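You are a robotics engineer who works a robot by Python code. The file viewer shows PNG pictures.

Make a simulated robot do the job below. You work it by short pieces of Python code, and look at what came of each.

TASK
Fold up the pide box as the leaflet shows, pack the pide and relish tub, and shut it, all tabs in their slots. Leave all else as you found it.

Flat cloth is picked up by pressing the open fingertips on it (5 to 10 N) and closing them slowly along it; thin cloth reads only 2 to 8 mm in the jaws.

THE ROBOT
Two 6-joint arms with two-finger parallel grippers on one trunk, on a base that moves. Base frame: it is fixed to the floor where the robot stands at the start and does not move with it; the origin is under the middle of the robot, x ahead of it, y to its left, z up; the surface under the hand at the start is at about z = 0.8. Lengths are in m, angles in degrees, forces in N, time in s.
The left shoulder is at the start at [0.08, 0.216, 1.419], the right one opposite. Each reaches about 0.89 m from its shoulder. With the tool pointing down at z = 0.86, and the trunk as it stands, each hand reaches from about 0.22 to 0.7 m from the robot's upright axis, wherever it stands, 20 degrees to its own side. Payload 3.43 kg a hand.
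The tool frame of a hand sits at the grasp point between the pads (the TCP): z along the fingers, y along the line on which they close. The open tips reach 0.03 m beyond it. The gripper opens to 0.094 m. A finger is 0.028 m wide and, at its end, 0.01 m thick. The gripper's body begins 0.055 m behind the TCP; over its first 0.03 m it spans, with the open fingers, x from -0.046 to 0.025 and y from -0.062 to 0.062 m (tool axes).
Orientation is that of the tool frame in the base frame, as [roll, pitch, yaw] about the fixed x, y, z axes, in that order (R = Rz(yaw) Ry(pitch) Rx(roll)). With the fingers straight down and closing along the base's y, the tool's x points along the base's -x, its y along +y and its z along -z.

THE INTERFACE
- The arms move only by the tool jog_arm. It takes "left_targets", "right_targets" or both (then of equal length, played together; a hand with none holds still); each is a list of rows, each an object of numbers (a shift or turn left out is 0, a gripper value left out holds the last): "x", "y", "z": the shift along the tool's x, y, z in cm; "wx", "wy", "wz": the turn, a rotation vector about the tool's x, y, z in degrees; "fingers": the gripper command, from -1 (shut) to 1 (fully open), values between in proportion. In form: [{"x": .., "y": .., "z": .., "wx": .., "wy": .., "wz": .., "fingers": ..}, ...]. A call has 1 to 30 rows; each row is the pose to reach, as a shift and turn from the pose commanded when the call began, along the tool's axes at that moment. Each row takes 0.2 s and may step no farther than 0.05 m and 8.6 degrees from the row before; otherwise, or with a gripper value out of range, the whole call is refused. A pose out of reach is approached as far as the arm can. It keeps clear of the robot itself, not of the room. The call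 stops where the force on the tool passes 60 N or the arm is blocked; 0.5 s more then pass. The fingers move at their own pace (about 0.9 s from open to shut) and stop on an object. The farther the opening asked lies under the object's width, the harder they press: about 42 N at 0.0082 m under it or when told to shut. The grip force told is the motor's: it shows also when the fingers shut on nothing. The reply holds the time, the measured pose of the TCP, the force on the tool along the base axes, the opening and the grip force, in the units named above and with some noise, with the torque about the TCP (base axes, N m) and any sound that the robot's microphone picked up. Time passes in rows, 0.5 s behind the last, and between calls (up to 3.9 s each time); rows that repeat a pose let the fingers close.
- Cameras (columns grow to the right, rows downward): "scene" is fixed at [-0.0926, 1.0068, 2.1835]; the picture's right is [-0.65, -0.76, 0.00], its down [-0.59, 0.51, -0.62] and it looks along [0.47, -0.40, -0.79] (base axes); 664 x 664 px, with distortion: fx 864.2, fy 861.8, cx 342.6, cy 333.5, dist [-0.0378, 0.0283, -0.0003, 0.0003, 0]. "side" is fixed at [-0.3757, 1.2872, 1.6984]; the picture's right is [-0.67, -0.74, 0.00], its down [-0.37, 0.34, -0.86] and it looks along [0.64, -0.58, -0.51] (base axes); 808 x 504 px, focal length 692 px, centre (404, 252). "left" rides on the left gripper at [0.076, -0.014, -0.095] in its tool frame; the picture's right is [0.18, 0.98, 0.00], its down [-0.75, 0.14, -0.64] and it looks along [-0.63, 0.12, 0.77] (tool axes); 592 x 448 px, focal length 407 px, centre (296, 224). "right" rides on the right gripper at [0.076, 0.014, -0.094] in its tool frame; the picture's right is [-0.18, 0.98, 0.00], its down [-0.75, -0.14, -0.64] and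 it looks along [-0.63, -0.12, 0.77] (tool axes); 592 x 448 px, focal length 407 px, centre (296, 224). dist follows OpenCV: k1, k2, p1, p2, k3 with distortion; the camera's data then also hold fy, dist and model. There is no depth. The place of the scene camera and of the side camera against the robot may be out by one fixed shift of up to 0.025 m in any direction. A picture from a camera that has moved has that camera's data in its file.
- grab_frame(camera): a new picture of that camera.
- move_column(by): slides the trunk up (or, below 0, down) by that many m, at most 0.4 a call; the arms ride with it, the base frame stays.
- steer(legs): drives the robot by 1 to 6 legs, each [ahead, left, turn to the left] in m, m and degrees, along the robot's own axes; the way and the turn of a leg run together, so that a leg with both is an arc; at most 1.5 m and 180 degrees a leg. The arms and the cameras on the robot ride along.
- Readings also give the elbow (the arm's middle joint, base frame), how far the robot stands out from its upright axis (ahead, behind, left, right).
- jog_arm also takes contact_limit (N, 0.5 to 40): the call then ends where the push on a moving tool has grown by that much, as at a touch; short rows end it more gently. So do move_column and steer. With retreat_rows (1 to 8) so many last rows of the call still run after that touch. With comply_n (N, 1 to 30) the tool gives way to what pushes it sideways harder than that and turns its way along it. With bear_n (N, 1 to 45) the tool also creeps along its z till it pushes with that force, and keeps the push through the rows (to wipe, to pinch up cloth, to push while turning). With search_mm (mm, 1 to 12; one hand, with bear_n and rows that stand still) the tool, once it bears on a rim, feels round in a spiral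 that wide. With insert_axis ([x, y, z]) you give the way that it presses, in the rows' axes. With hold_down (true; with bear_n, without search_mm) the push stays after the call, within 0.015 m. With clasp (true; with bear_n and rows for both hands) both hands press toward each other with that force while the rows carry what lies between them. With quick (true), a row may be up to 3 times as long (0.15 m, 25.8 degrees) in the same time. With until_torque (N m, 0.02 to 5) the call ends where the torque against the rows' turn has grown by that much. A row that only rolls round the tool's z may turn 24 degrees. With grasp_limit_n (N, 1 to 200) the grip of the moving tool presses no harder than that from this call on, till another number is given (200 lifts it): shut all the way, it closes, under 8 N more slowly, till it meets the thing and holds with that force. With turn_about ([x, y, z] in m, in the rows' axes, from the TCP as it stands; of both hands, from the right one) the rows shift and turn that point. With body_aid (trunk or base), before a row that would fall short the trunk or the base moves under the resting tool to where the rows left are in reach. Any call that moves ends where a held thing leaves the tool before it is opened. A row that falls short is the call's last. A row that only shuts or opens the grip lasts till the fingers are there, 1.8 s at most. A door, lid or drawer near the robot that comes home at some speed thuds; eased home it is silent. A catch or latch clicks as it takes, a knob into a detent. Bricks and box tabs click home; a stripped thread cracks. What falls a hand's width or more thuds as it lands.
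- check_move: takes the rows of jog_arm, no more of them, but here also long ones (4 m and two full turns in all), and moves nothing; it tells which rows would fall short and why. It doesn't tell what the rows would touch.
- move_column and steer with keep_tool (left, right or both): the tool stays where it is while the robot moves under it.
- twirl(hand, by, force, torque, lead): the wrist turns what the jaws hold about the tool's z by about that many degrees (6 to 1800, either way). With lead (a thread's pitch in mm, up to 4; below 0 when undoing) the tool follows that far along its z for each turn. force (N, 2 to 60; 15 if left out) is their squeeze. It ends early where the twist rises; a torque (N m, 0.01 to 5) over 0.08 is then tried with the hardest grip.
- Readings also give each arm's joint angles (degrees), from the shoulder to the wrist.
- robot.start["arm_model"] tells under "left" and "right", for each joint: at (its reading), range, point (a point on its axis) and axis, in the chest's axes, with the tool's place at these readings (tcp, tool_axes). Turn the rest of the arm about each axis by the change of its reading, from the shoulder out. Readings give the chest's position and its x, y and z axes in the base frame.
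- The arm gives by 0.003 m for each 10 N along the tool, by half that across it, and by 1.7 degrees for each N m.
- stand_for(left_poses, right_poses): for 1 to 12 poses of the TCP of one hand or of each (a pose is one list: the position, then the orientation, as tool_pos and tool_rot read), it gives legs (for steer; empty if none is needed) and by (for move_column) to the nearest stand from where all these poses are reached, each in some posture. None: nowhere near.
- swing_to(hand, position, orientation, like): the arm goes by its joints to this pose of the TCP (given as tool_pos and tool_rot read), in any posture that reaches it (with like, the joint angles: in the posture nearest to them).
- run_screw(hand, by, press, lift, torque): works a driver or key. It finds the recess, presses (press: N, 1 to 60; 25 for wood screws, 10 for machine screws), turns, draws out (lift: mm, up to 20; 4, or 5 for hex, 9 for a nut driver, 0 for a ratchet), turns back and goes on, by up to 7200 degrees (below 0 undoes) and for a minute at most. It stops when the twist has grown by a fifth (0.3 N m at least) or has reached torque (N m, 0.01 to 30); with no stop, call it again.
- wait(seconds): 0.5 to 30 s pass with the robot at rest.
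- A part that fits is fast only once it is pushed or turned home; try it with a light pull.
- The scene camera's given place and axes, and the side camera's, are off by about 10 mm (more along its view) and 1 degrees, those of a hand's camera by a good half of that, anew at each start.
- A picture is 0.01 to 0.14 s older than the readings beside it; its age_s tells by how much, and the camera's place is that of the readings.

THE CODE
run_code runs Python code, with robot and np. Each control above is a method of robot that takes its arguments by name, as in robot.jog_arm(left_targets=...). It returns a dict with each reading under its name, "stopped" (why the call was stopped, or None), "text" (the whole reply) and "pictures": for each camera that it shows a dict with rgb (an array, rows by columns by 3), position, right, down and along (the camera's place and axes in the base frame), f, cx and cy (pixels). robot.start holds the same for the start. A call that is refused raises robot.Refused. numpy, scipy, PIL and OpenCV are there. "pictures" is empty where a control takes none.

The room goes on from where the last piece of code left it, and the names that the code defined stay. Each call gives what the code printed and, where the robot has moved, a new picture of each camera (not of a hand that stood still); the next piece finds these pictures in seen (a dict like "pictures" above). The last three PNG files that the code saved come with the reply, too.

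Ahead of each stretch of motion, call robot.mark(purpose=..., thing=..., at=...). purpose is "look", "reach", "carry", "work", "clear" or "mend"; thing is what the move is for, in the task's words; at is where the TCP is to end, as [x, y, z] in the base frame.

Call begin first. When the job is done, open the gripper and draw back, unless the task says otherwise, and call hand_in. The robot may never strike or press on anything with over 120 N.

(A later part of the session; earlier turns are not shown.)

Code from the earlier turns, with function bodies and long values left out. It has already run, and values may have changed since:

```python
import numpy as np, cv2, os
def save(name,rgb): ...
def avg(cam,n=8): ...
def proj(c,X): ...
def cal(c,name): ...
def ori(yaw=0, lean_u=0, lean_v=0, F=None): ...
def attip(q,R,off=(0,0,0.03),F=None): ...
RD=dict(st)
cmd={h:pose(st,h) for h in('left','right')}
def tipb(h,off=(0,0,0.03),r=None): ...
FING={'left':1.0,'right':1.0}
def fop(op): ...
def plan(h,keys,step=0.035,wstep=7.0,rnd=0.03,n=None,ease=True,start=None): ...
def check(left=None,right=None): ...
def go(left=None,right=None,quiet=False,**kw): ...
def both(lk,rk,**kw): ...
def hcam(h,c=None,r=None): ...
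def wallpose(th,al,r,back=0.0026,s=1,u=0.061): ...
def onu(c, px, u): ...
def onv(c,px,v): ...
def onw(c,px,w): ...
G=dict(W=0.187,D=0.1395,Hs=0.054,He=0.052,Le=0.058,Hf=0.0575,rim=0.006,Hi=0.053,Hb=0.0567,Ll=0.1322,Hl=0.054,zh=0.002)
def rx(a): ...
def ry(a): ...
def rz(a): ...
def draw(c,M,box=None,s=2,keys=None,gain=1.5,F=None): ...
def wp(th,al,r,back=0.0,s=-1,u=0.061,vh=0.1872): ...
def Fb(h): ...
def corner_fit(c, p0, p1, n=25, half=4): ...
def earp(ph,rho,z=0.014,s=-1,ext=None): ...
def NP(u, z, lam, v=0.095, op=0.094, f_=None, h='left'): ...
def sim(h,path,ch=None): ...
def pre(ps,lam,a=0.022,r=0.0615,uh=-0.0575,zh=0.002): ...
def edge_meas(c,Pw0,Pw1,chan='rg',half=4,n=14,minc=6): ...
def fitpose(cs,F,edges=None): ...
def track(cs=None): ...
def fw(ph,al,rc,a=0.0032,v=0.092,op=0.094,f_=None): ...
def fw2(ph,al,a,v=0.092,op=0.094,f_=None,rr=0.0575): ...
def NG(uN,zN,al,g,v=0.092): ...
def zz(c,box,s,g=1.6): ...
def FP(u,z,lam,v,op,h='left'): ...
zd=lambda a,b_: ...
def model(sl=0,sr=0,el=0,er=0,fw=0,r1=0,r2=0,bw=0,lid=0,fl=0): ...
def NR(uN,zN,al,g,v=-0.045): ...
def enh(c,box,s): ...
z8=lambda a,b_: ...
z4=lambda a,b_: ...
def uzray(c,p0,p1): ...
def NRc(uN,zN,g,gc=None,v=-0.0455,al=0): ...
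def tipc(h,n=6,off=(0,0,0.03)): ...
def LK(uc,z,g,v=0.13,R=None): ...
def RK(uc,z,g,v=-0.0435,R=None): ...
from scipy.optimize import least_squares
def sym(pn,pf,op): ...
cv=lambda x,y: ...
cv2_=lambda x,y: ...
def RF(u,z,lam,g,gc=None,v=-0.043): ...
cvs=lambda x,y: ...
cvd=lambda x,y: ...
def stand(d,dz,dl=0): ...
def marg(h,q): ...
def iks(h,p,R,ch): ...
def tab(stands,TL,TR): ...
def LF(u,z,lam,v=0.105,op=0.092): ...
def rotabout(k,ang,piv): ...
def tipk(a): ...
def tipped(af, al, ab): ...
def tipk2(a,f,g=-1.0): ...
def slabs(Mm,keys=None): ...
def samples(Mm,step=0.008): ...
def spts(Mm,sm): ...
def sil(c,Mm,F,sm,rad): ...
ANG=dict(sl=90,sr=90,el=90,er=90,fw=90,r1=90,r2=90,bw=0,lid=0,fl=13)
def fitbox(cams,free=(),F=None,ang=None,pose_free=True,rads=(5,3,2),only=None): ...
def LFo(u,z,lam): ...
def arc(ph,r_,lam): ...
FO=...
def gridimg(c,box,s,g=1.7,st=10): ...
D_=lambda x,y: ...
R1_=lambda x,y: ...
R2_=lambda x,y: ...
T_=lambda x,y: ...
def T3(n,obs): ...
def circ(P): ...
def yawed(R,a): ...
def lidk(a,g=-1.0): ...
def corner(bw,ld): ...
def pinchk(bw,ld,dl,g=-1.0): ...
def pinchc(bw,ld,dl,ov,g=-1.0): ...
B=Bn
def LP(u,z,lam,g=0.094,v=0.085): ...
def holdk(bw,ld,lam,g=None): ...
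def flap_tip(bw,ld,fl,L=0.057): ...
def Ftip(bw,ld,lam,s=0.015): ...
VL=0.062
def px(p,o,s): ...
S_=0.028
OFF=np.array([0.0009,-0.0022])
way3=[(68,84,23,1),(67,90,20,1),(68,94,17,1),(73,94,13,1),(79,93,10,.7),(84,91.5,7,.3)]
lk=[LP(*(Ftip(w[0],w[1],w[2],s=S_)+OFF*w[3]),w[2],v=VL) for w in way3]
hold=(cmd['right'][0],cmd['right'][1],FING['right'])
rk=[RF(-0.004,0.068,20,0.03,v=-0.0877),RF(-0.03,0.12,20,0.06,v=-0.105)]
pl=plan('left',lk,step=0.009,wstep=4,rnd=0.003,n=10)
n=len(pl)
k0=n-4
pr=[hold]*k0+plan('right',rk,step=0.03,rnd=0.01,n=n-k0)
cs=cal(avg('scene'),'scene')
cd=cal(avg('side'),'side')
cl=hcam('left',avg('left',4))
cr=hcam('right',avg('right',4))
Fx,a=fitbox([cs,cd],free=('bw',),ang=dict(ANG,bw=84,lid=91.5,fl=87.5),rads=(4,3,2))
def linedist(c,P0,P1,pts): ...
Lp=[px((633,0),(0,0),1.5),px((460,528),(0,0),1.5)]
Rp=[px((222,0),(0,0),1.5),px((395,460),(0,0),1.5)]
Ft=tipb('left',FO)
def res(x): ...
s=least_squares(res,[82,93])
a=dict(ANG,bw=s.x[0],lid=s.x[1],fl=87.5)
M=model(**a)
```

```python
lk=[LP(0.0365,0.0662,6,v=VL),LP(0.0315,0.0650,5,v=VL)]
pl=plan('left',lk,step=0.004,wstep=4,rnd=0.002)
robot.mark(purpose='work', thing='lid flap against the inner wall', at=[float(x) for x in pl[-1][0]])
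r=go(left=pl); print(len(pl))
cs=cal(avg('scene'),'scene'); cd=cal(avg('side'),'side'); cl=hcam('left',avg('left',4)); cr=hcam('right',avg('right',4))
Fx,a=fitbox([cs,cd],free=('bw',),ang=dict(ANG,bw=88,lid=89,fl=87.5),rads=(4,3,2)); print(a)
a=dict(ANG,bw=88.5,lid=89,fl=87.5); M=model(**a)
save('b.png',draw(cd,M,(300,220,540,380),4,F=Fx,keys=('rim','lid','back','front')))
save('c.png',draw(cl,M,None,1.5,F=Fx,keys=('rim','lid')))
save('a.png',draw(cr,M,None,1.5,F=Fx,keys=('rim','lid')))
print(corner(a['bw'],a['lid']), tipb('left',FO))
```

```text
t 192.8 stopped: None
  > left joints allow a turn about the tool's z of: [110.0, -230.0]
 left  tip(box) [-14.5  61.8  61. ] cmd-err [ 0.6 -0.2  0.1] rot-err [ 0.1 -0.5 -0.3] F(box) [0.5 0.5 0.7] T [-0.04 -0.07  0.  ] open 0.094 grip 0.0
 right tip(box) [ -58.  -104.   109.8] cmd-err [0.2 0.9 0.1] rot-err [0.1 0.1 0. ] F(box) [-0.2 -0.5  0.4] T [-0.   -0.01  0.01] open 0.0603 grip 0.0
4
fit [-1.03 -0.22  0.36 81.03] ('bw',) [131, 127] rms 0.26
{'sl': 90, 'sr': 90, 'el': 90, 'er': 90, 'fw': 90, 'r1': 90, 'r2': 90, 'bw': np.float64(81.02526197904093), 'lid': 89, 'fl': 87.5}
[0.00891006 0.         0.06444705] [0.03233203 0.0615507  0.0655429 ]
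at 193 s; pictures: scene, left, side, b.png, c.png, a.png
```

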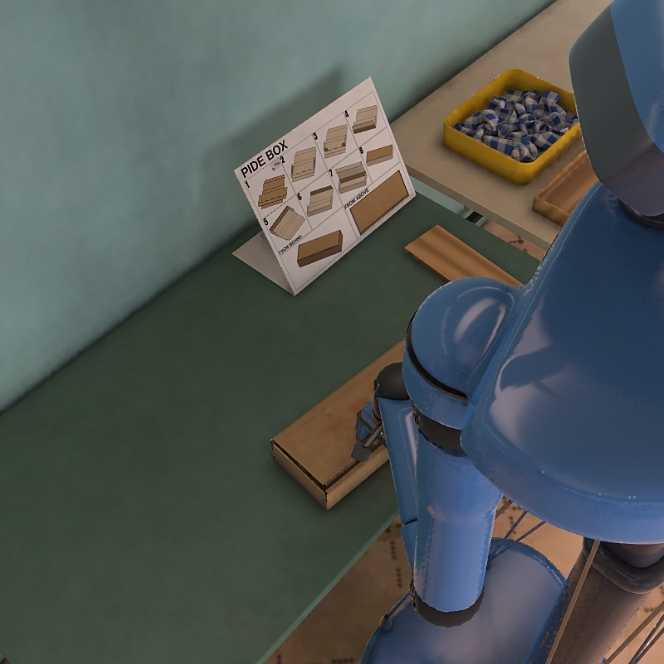

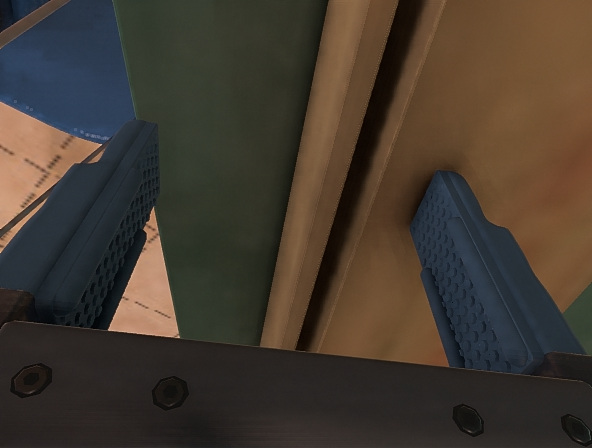

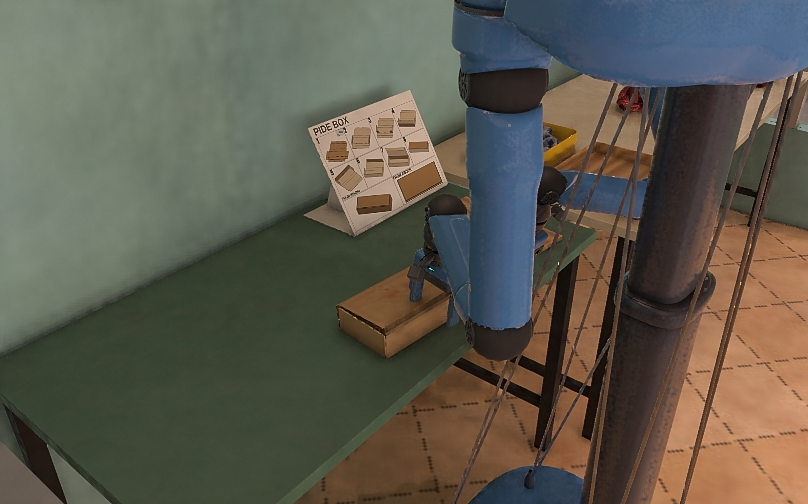

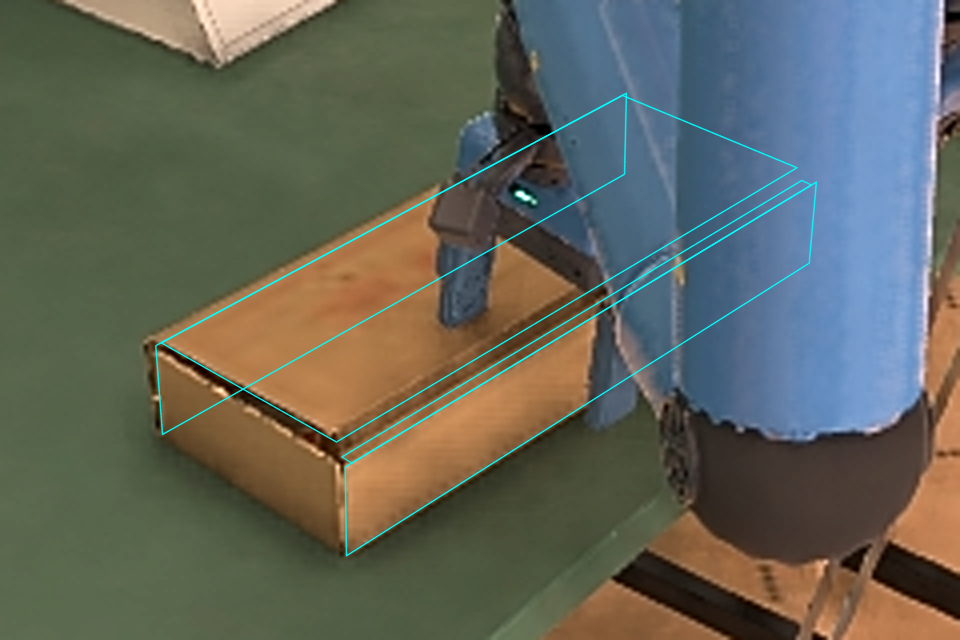

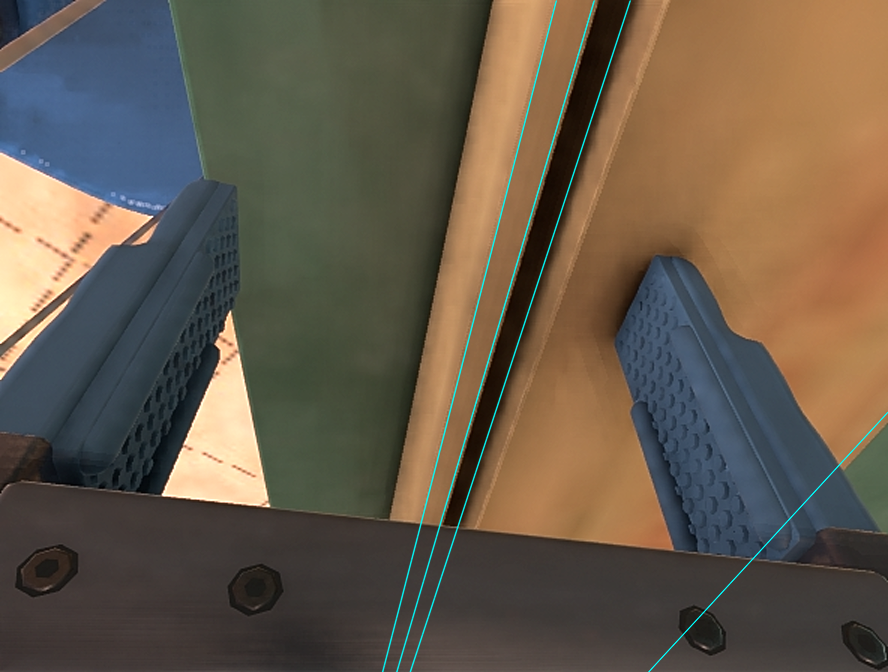

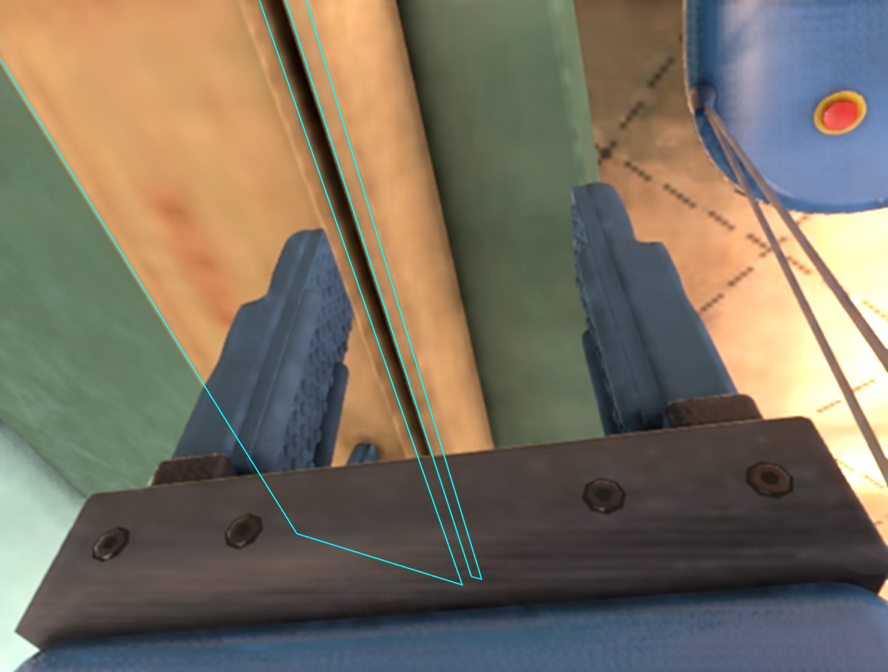

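```python
Lp=[px((668,0),(0,0),1.5),px((478,528),(0,0),1.5)]; Rp=[px((243,0),(0,0),1.5),px((410,457),(0,0),1.5)]
Ft=tipb('left',FO)
def res(x):
    c=corner(*x); r=[]
    r+=[0.3*e for e in linedist(cl,c+[0,0.08,0],c+[0,0.0,0],Lp)]
    r+=[0.3*e for e in linedist(cr,c+[0,-0.1,0],c+[0,0.0,0],Rp)]
    th=np.radians(x[0]+x[1]); r.append(((Ft-c)@[np.sin(th),0,-np.cos(th)]-0.0017)*1000)
    return r
s=least_squares(res,[82,93]); print(s.x,np.round(s.fun,2),corner(*s.x),flap_tip(*s.x,87.5),Ft)
save('a.png',zz(cl,(250,0,500,360),3,1.8))
save('b.png',zz(cd,(325,270,460,370),7,1.6))
save('c.png',zz(cs,(260,400,390,520),7,1.6))
print(G)
```

```text
[81.86364221 95.39288162] [-0.23 -0.44 -0.55 -0.61  0.19] [0.01547624 0.         0.06445693] [0.01026711 0.         0.00769546] [0.03233203 0.0615507  0.0655429 ]
{'W': 0.1875, 'D': 0.1395, 'Hs': 0.0528, 'He': 0.051, 'Le': 0.058, 'Hf': 0.0555, 'rim': 0.007, 'Hi': 0.052, 'Hb': 0.0567, 'Ll': 0.1322, 'Hl': 0.054, 'zh': 0.002, 'u0': -0.002}
at 193 s; pictures: a.png, b.png, c.png
```

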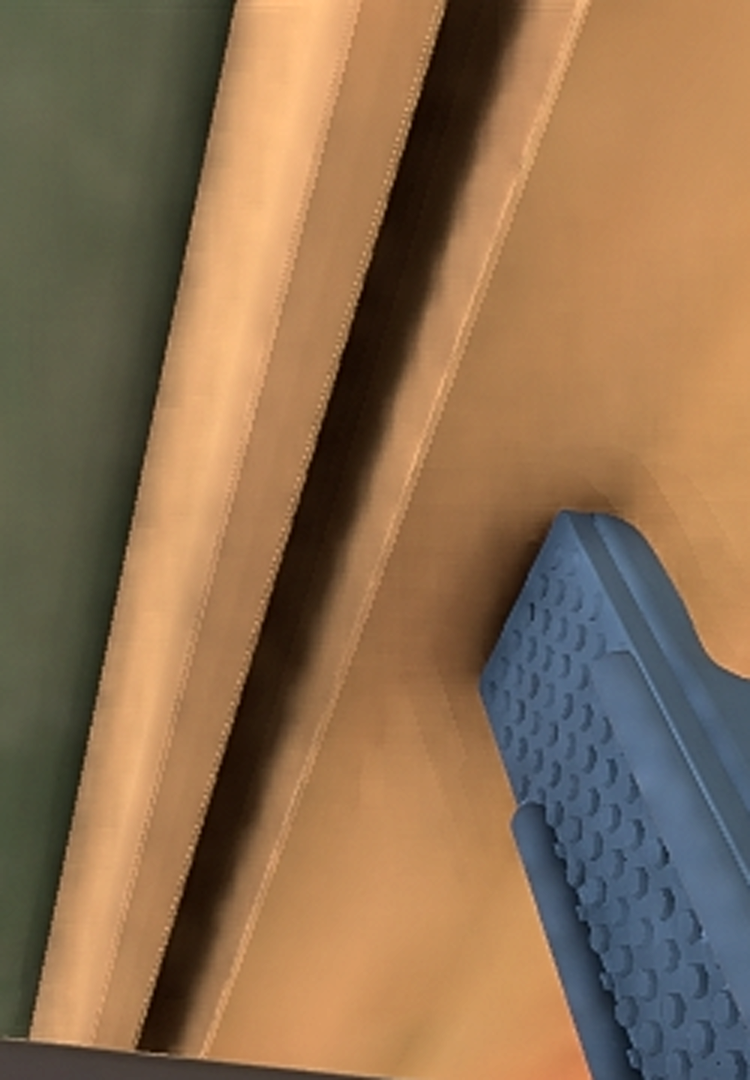

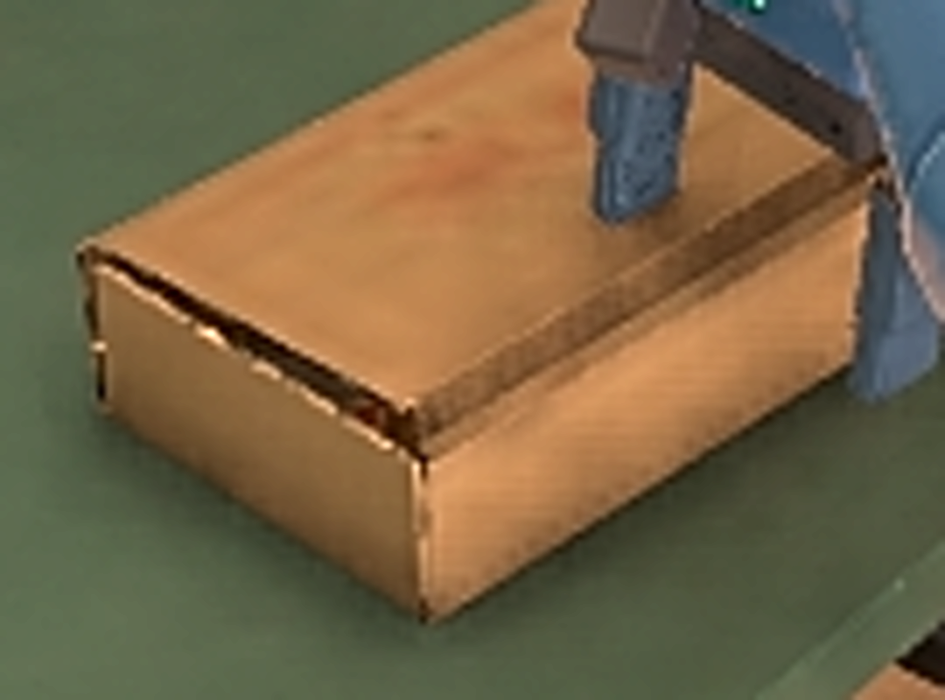

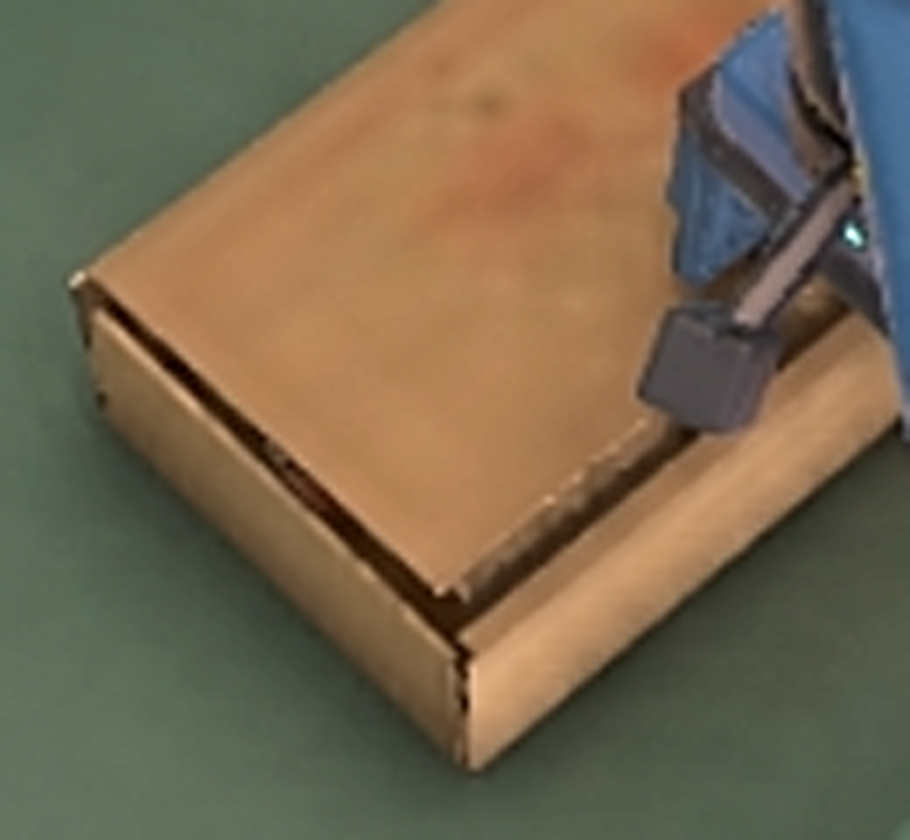

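```python
R0=ori(90,0); R5=ori(90,6)
g=0.06
rk=[(attip((0.15,-0.07,0.105),R5),R5,fop(g)),(attip((0.197,-0.06,0.085),R0),R0,fop(g)),(attip((0.196,-0.06,0.050),R0),R0,fop(g))]
p1=plan('right',rk,step=0.04,rnd=0.025)
p2=plan('right',[(attip((0.1838,-0.06,0.048),R0),R0,fop(g))],step=0.005,start=p1[-1])
pr=p1+p2
for q_ in pr: print(np.round(B.b(q_[0]+q_[1]@np.array([0,0.041,0.03])),4))
_=check(right=pr)
```

```text
[-0.0786 -0.1019  0.0961]
[-0.0423 -0.0957  0.0968]
[-0.006  -0.0895  0.0976]
[ 0.0304 -0.0834  0.0985]
[ 0.0668 -0.0772  0.0995]
[ 0.1031 -0.0709  0.0994]
[ 0.1372 -0.064   0.0912]
[ 0.1554 -0.06    0.0635]
[ 0.155 -0.06   0.05 ]
[ 0.1529 -0.06    0.0496]
[ 0.1486 -0.06    0.0489]
[ 0.1443 -0.06    0.0482]
[ 0.1428 -0.06    0.048 ]
every row is in reach
at 193 s; pictures: scene, side
```

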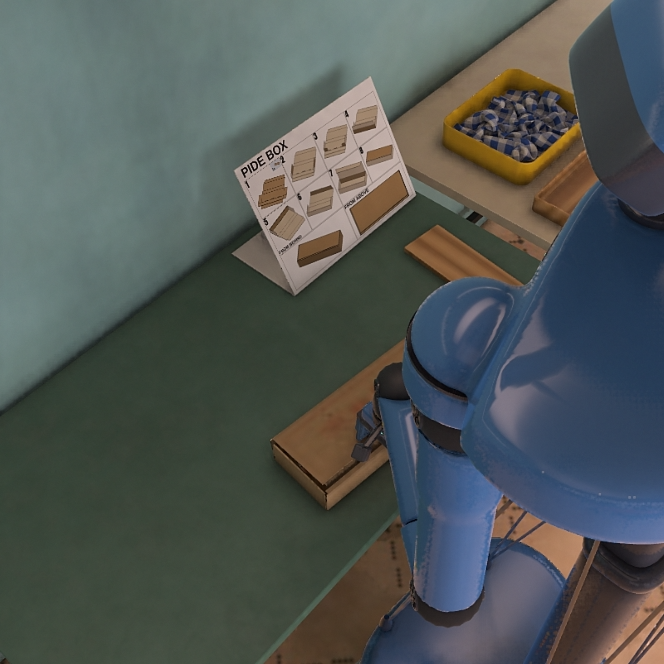

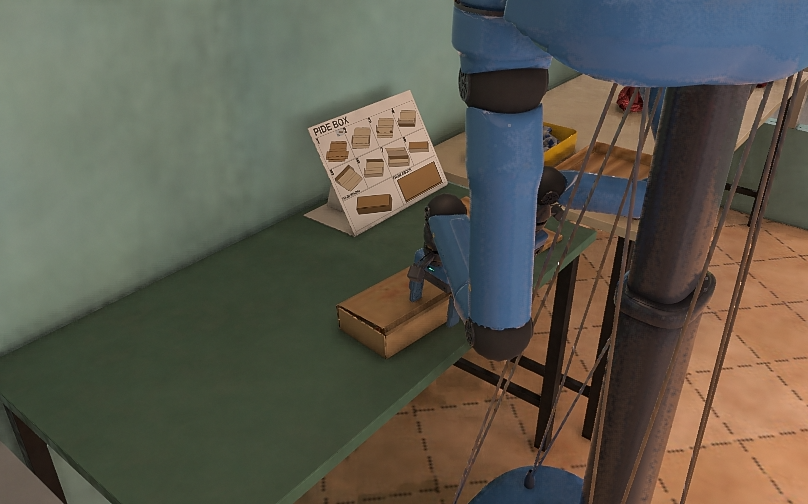

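```python
rk=[(attip((0.15,-0.078,0.105),R5),R5,fop(g)),(attip((0.202,-0.062,0.090),R0),R0,fop(g)),(attip((0.197,-0.06,0.050),R0),R0,fop(g))]
p1=plan('right',rk,step=0.036,rnd=0.022)
p2=plan('right',[(attip((0.1838,-0.06,0.048),R0),R0,fop(g))],step=0.005,start=p1[-1])
pr=p1+p2
robot.mark(purpose='work', thing='back wall of the pide box', at=[float(x) for x in pr[-1][0]])
r=go(right=pr)
cs=cal(avg('scene'),'scene'); cd=cal(avg('side'),'side'); cl=hcam('left',avg('left',4)); cr=hcam('right',avg('right',4))
Fx,a=fitbox([cs,cd],free=('bw',),ang=dict(ANG,bw=87,lid=90,fl=87.5),rads=(4,3,2)); print(a)
a=dict(ANG,bw=87,lid=90.3,fl=87.5); M=model(**a)
save('b.png',draw(cd,M,(300,220,540,380),4,F=Fx,keys=('rim','lid','back','front')))
save('c.png',draw(cl,M,None,1.5,F=Fx,keys=('rim','lid')))
save('a.png',draw(cr,M,None,1.5,F=Fx,keys=('rim','lid','back')))
print(corner(a['bw'],a['lid']), tipb('left',FO))
```

```text
t 195.9 stopped: None
  > right joints allow a turn about the tool's z of: [240.0, -100.0]
 left  tip(box) [-14.9  62.   60.8] cmd-err [ 0.3 -0.  -0.1] rot-err [ 0.1 -0.2 -0.2] F(box) [-1.5 -0.   1.5] T [-0.03 -0.01  0.  ] open 0.0939 grip 0.0
 right tip(box) [184.3 -59.1  48.7] cmd-err [0.5 0.9 0.7] rot-err [-0.1  0.1 -0.2] F(box) [ 2.2 -1.3  3. ] T [0.   0.1  0.01] open 0.0602 grip 0.0
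fit [-3.81  1.32 -0.46 81.57] ('bw',) [120, 125] rms 0.26
{'sl': 90, 'sr': 90, 'el': 90, 'er': 90, 'fw': 90, 'r1': 90, 'r2': 90, 'bw': np.float64(81.56708078010132), 'lid': 90, 'fl': 87.5}
[0.01041421 0.         0.06484977] [0.03190892 0.06185259 0.06508324]
at 196 s; pictures: scene, right, side, b.png, c.png, a.png
```

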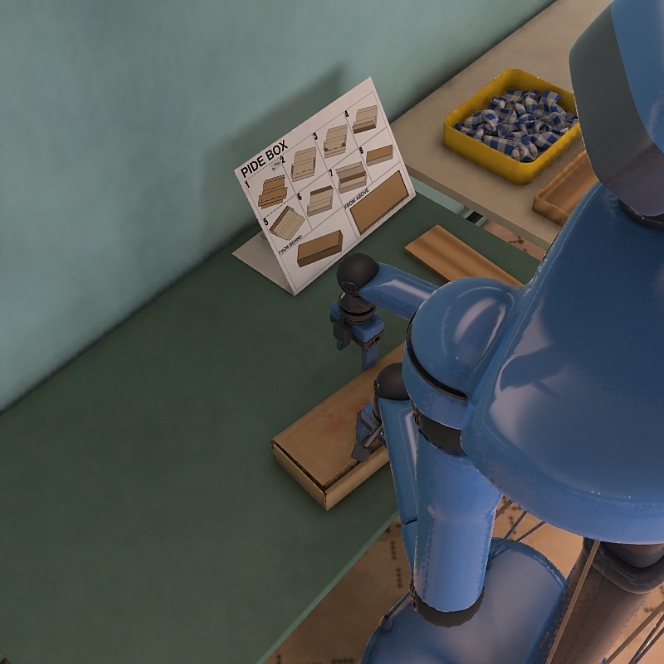

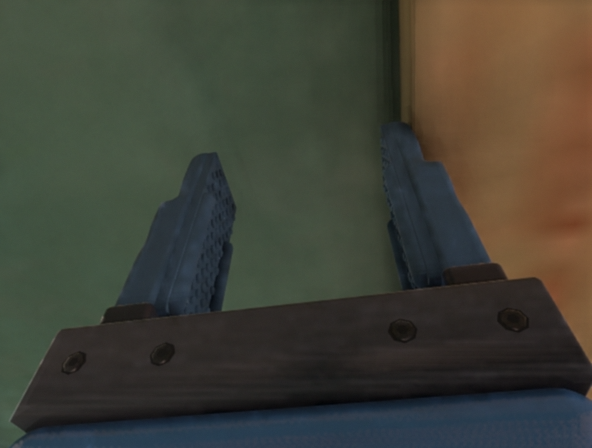

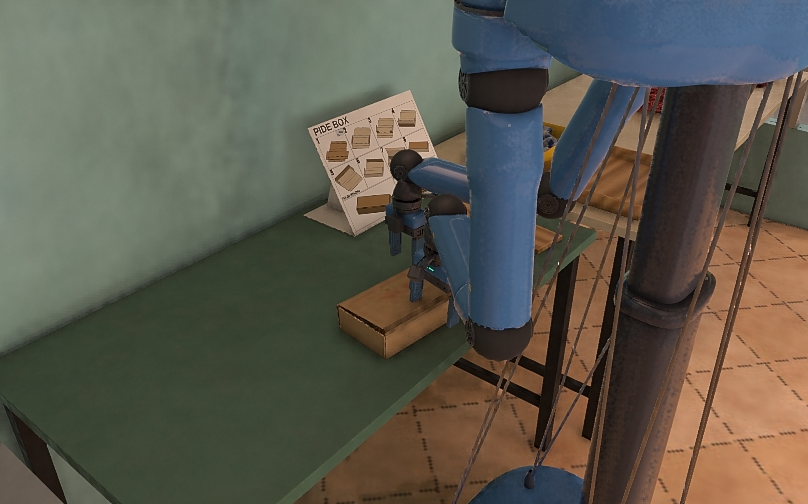

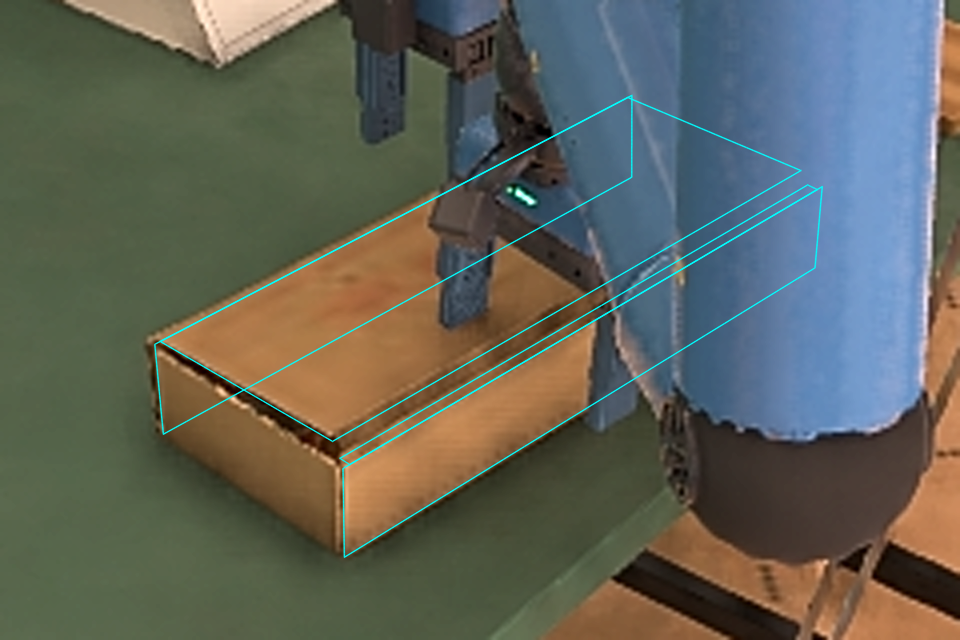

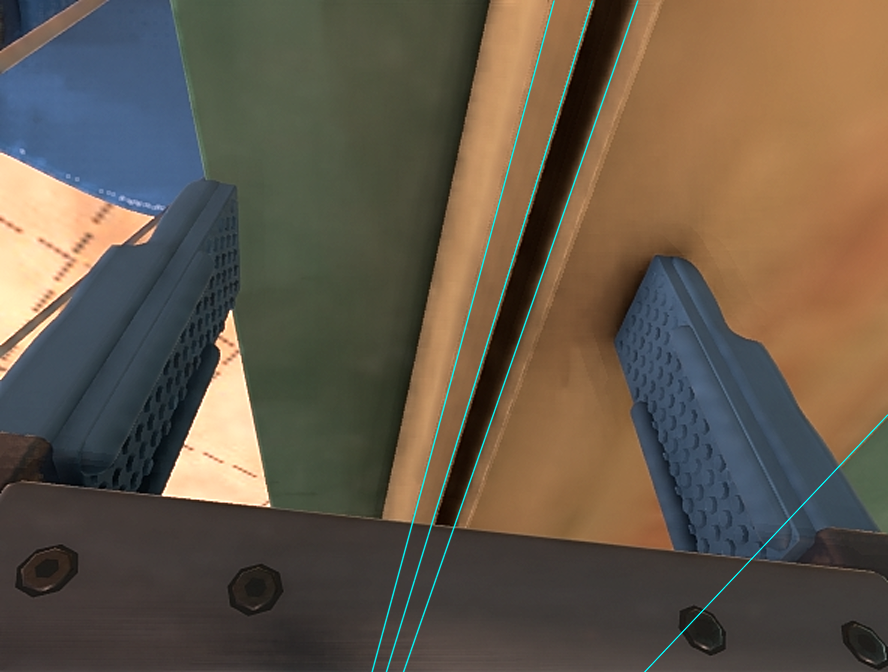

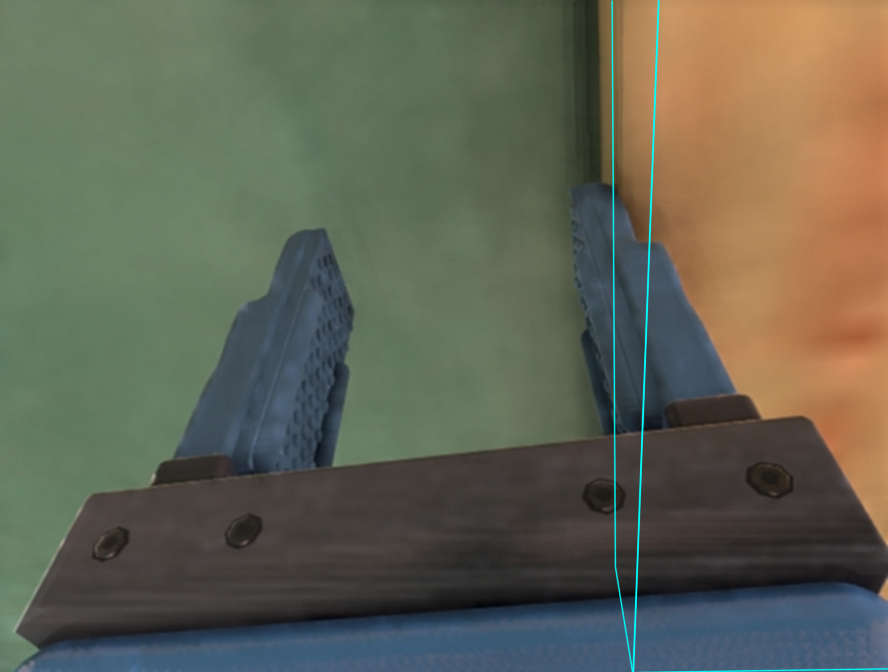

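```python
Bold=B; B=Fx; DU=0
print(tipb('left',FO), tipb('right',(0,0.041,0.03)), B.b(cmd['left'][0]+cmd['left'][1]@FO))
VL=float(B.b(cmd['left'][0])[1]); print(VL)
R0=ori(90,0)
F0=B.b(cmd['left'][0]+cmd['left'][1]@FO)
n=6; ts=np.array([0.1,0.3,0.52,0.74,0.92,1.0])
G1=0.036; pl=[]
for i,t in enumerate(ts):
    g_=0.094+(G1-0.094)*t; k=LP(F0[0]+(0.030-F0[0])*t,0.0650,5+17*t,g_,v=VL)
    tn=ts[min(i+1,n-1)]; pl.append((k[0],k[1],fop(0.094+(G1-0.094)*tn)))
rk=[(attip((0.196,-0.04,0.048),R0),R0,fop(g)),(attip((0.196,0.045,0.048),R0),R0,fop(g)),(attip((0.1905,VL,0.048),R0),R0,fop(g))]
p1=plan('right',rk,step=0.03,rnd=0.012,n=6)
p2=plan('right',[(attip((0.1835,VL,0.048),R0),R0,fop(g))],step=0.004,start=p1[-1])
pr=p1+p2; pl=pl+[pl[-1]]*(len(pr)-len(pl))
for p_,q_ in zip(pl,pr): print(np.round(B.b(p_[0]+p_[1]@np.array([0,-(p_[2]+1)*0.0235,0.03])),4),np.round(B.b(q_[0]+q_[1]@np.array([0,0.041,0.03])),4))
_=check(left=pl,right=pr)
```

```text
[0.03523117 0.06081486 0.06508324] [ 0.14758214 -0.05914229  0.04877165] [0.03482108 0.06095897 0.065     ]
0.06056107444216043
[-0.0475  0.0606  0.0554] [ 0.1517 -0.0482  0.048 ]
[-0.0358  0.0606  0.0527] [ 0.155  -0.0232  0.048 ]
[-0.0235  0.0606  0.0513] [0.155 0.002 0.048]
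[-0.0125  0.0606  0.0511] [0.155  0.0273 0.048 ]
[-0.0055  0.0606  0.0515] [0.1524 0.0522 0.048 ]
[-0.0034  0.0606  0.0515] [0.1495 0.0606 0.048 ]
[-0.0034  0.0606  0.0515] [0.1476 0.0606 0.048 ]
[-0.0034  0.0606  0.0515] [0.1438 0.0606 0.048 ]
[-0.0034  0.0606  0.0515] [0.1425 0.0606 0.048 ]
every row is in reach
at 196 s; pictures: scene, side
```

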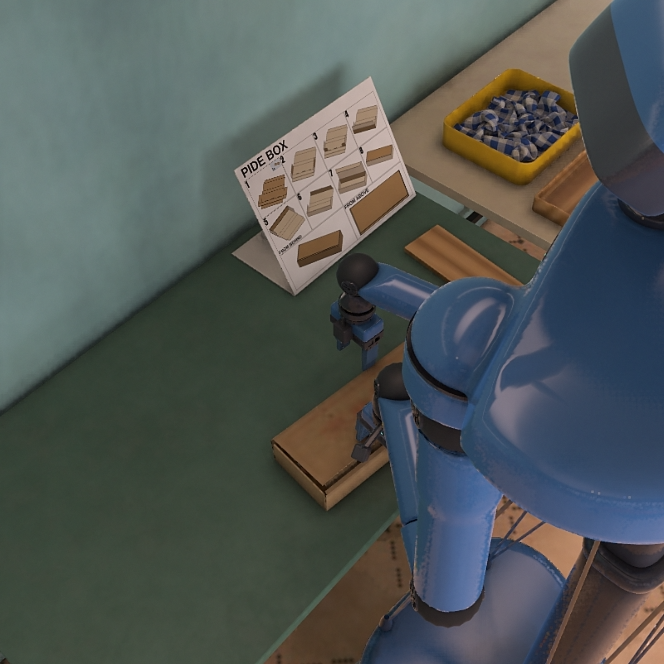

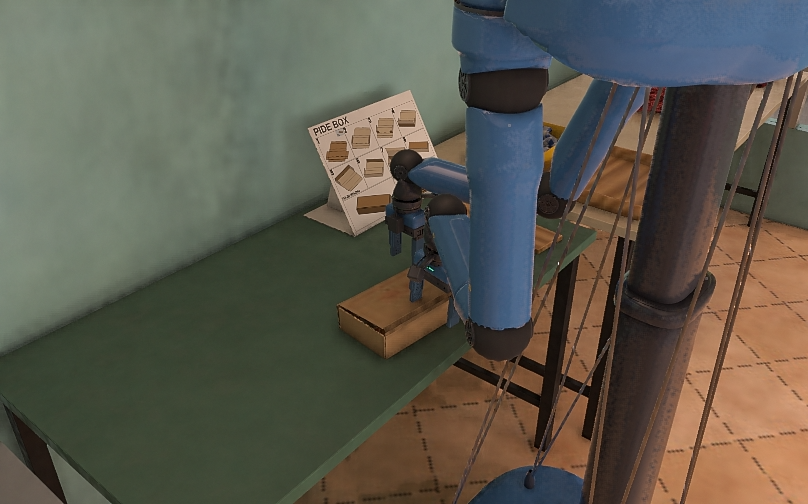

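```python
robot.mark(purpose='work', thing='back wall of the pide box', at=[float(x) for x in pr[-1][0]])
r=go(left=pl,right=pr)
cs=cal(avg('scene'),'scene'); cd=cal(avg('side'),'side'); cl=hcam('left',avg('left',4)); cr=hcam('right',avg('right',4))
Fx,a=fitbox([cs,cd],free=('bw',),ang=dict(ANG,bw=87,lid=90,fl=87.5),rads=(4,3,2)); print(a)
a=dict(ANG,bw=87,lid=90.3,fl=87.5); M=model(**a)
save('b.png',draw(cd,M,(300,220,540,380),4,F=Fx,keys=('rim','lid','back','front')))
save('c.png',draw(cl,M,None,1.5,F=Fx,keys=('rim','lid')))
save('a.png',draw(cr,M,None,1.5,F=Fx,keys=('rim','lid','back')))
op=RD['left_opening']
print(corner(a['bw'],a['lid']), tipb('left',(0,op/2,0.03)), tipb('left',(0,-op/2,0.03)), tipb('right',(0,0.041,0.03)))
```

```text
t 197.9 stopped: None
  > left joints allow a turn about the tool's z of: [120.0, -220.0]
  > right joints allow a turn about the tool's z of: [220.0, -110.0]
 left  tip(box) [11.8 59.5 58.8] cmd-err [-1.5 -1.   0.5] rot-err [ 0.   0.1 -0.2] F(box) [-3.2  0.1  1.7] T [0.01 0.06 0.03] open 0.0363 grip 0.8
 right tip(box) [185.3  61.2  49.6] cmd-err [1.7 0.7 1.6] rot-err [-0.1 -0.1  0.2] F(box) [ 3.7 -1.1 -0.9] T [-0.06 -0.05  0.09] open 0.0602 grip 0.1
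fit [ 0.12  1.1   0.43 86.17] ('bw',) [105, 119] rms 0.29
{'sl': 90, 'sr': 90, 'el': 90, 'er': 90, 'fw': 90, 'r1': 90, 'r2': 90, 'bw': np.float64(86.17290684999325), 'lid': 90, 'fl': 87.5}
[0.01041421 0.         0.06484977] [0.02860763 0.05941795 0.06553464] [-0.00507258  0.05954873  0.05199518] [0.14425211 0.06106729 0.04952853]
at 198 s; pictures: scene, right, left, side, b.png, c.png, a.png
```

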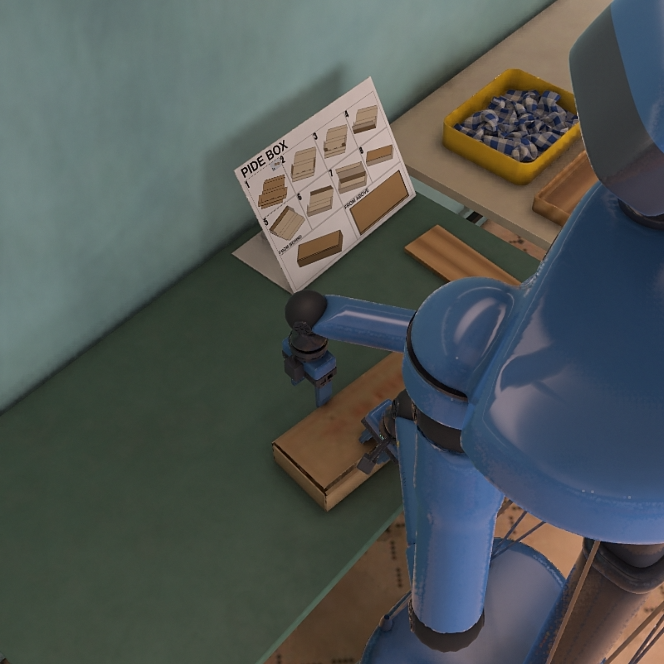

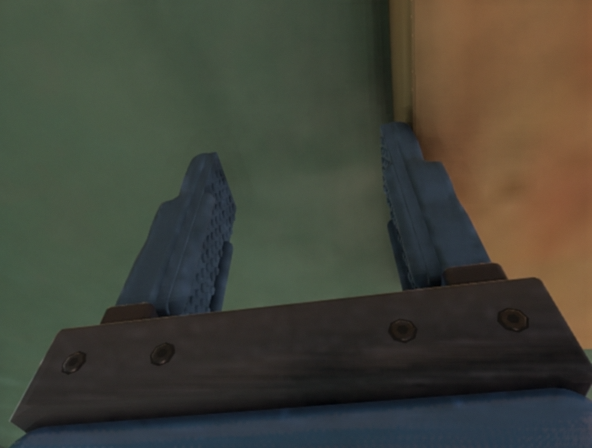

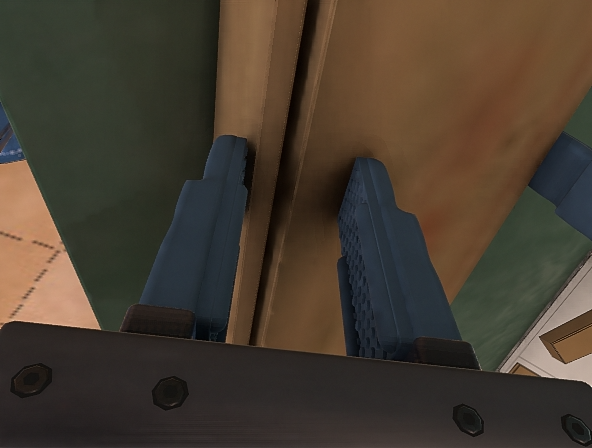

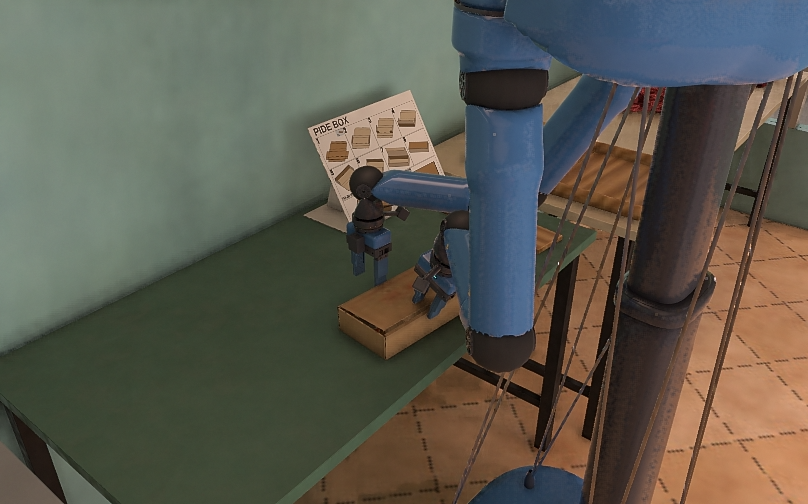

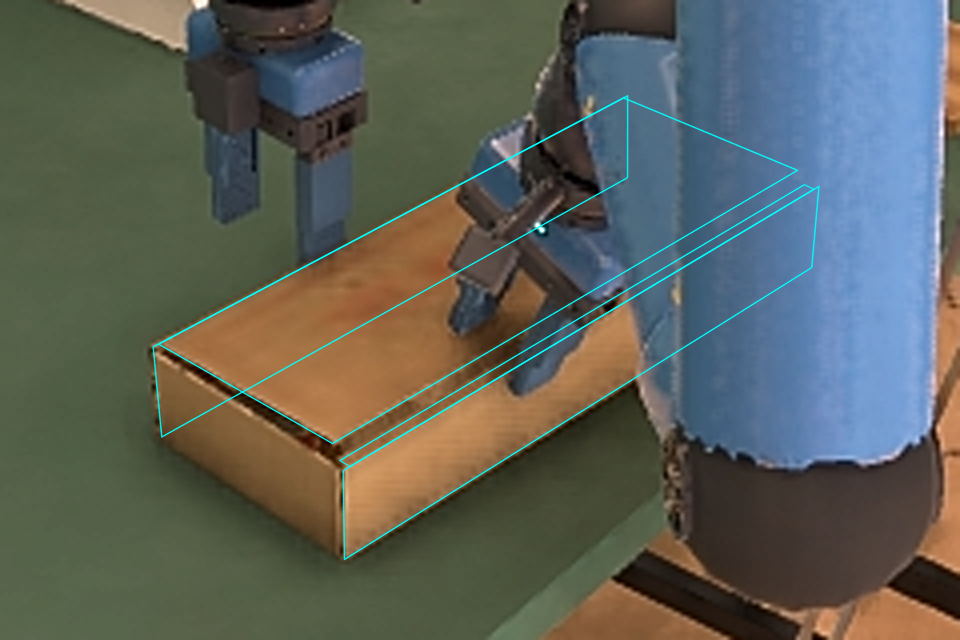

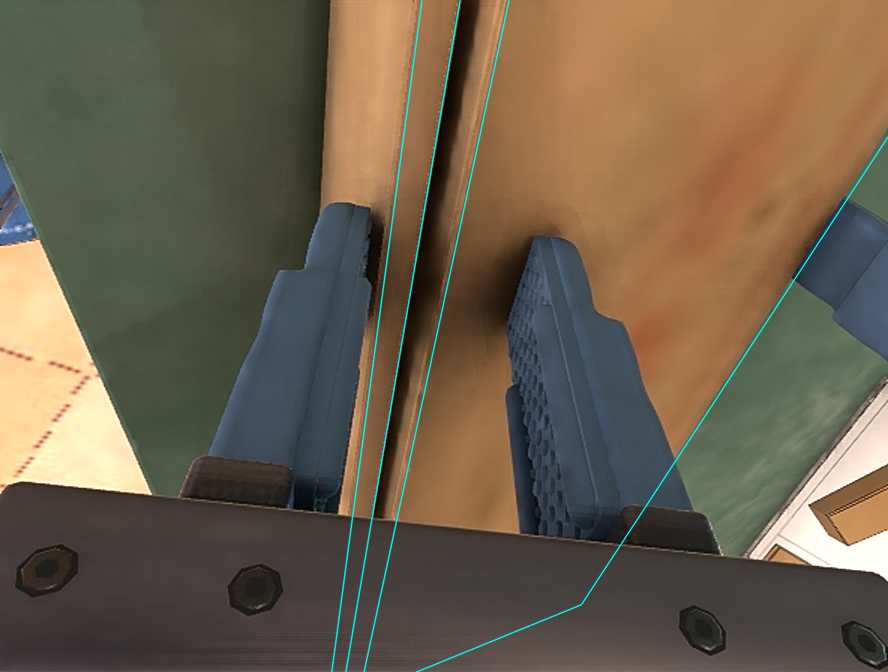

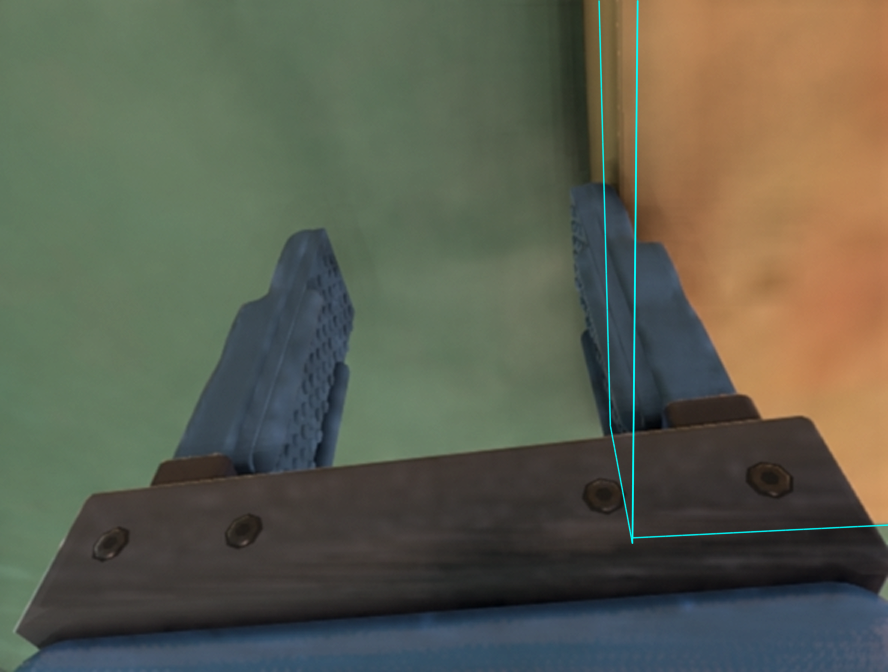

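```python
p0,Rl=cmd['left']
pl=[(p0+np.array([0,0,-d]),Rl,FING['left']) for d in (0.004,0.008,0.012,0.016)]
robot.mark(purpose='work', thing='lid tab into its slot', at=[float(x) for x in p0+np.array([0,0,-0.007])])
r=go(left=pl,contact_limit=20)
print(r['text'][-600:])
op=RD['left_opening']
print(tipb('left',(0,op/2,0.03)), tipb('left',(0,-op/2,0.03)), tipb('right',(0,0.041,0.03)))
```

```text
t 199.5 stopped: stopped in row 4 (left hand): the force on the tool changed by as much as was asked; the commanded pose now lies on the row's line, as far along as the tool got
  > left joints allow a turn about the tool's z of: [120.0, -220.0]
  > heard: click
  > stopped in row 4 (left hand): the force on the tool changed by as much as was asked; the commanded pose now lies on the row's line, as far along as the tool got
 left  tip(box) [14.6 61.1 51.6] cmd-err [1.  0.6 9.2] rot-err [-0.1 -0.7 -0.1] F(box) [-0.4 -1.3  2.6] T [-0.01 -0.05 -0.02] open 0.036 grip 0.4
 right tip(box) [184.8  61.3  48.7] cmd-err [1.2 0.8 0.7] rot-err [-0.1 -0.1  0.2] F(box) [ 1.4 -0.8 -1.7] T [ 0.04 -0.12  0.  ] open 0.0603 grip 0.1
_force: 0.1
right_joint angles: [-32.5, 23.2, 0.0, 70.2, -0.2, -93.5, -53.6]
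right_elbow: [0.3982, 0.2544, 1.1]
left joints allow a turn about the tool's z of: [120.0, -220.0]
trunk travel left (down, up): [-0.75, 0.09]
robot x, y, heading: [0.1577, 0.3487, 6.2]
stands out: [0.551, 0.409, 0.357, 0.355]
chest position: [0.1579, 0.3503, 1.4183]
chest axes: [[0.994, 0.1092, -0.0001], [-0.1092, 0.994, 0.0], [0.0001, 0.0, 1.0]]
heard: click
stopped in row 4 (left hand): the force on the tool changed by as much as was asked; the commanded pose now lies on the row's line, as far along as the tool got
[0.03122762 0.06103171 0.0585702 ] [-0.00198373  0.06107846  0.0446776 ] [0.14375657 0.06118747 0.04862853]
at 200 s; pictures: scene, left, side
```

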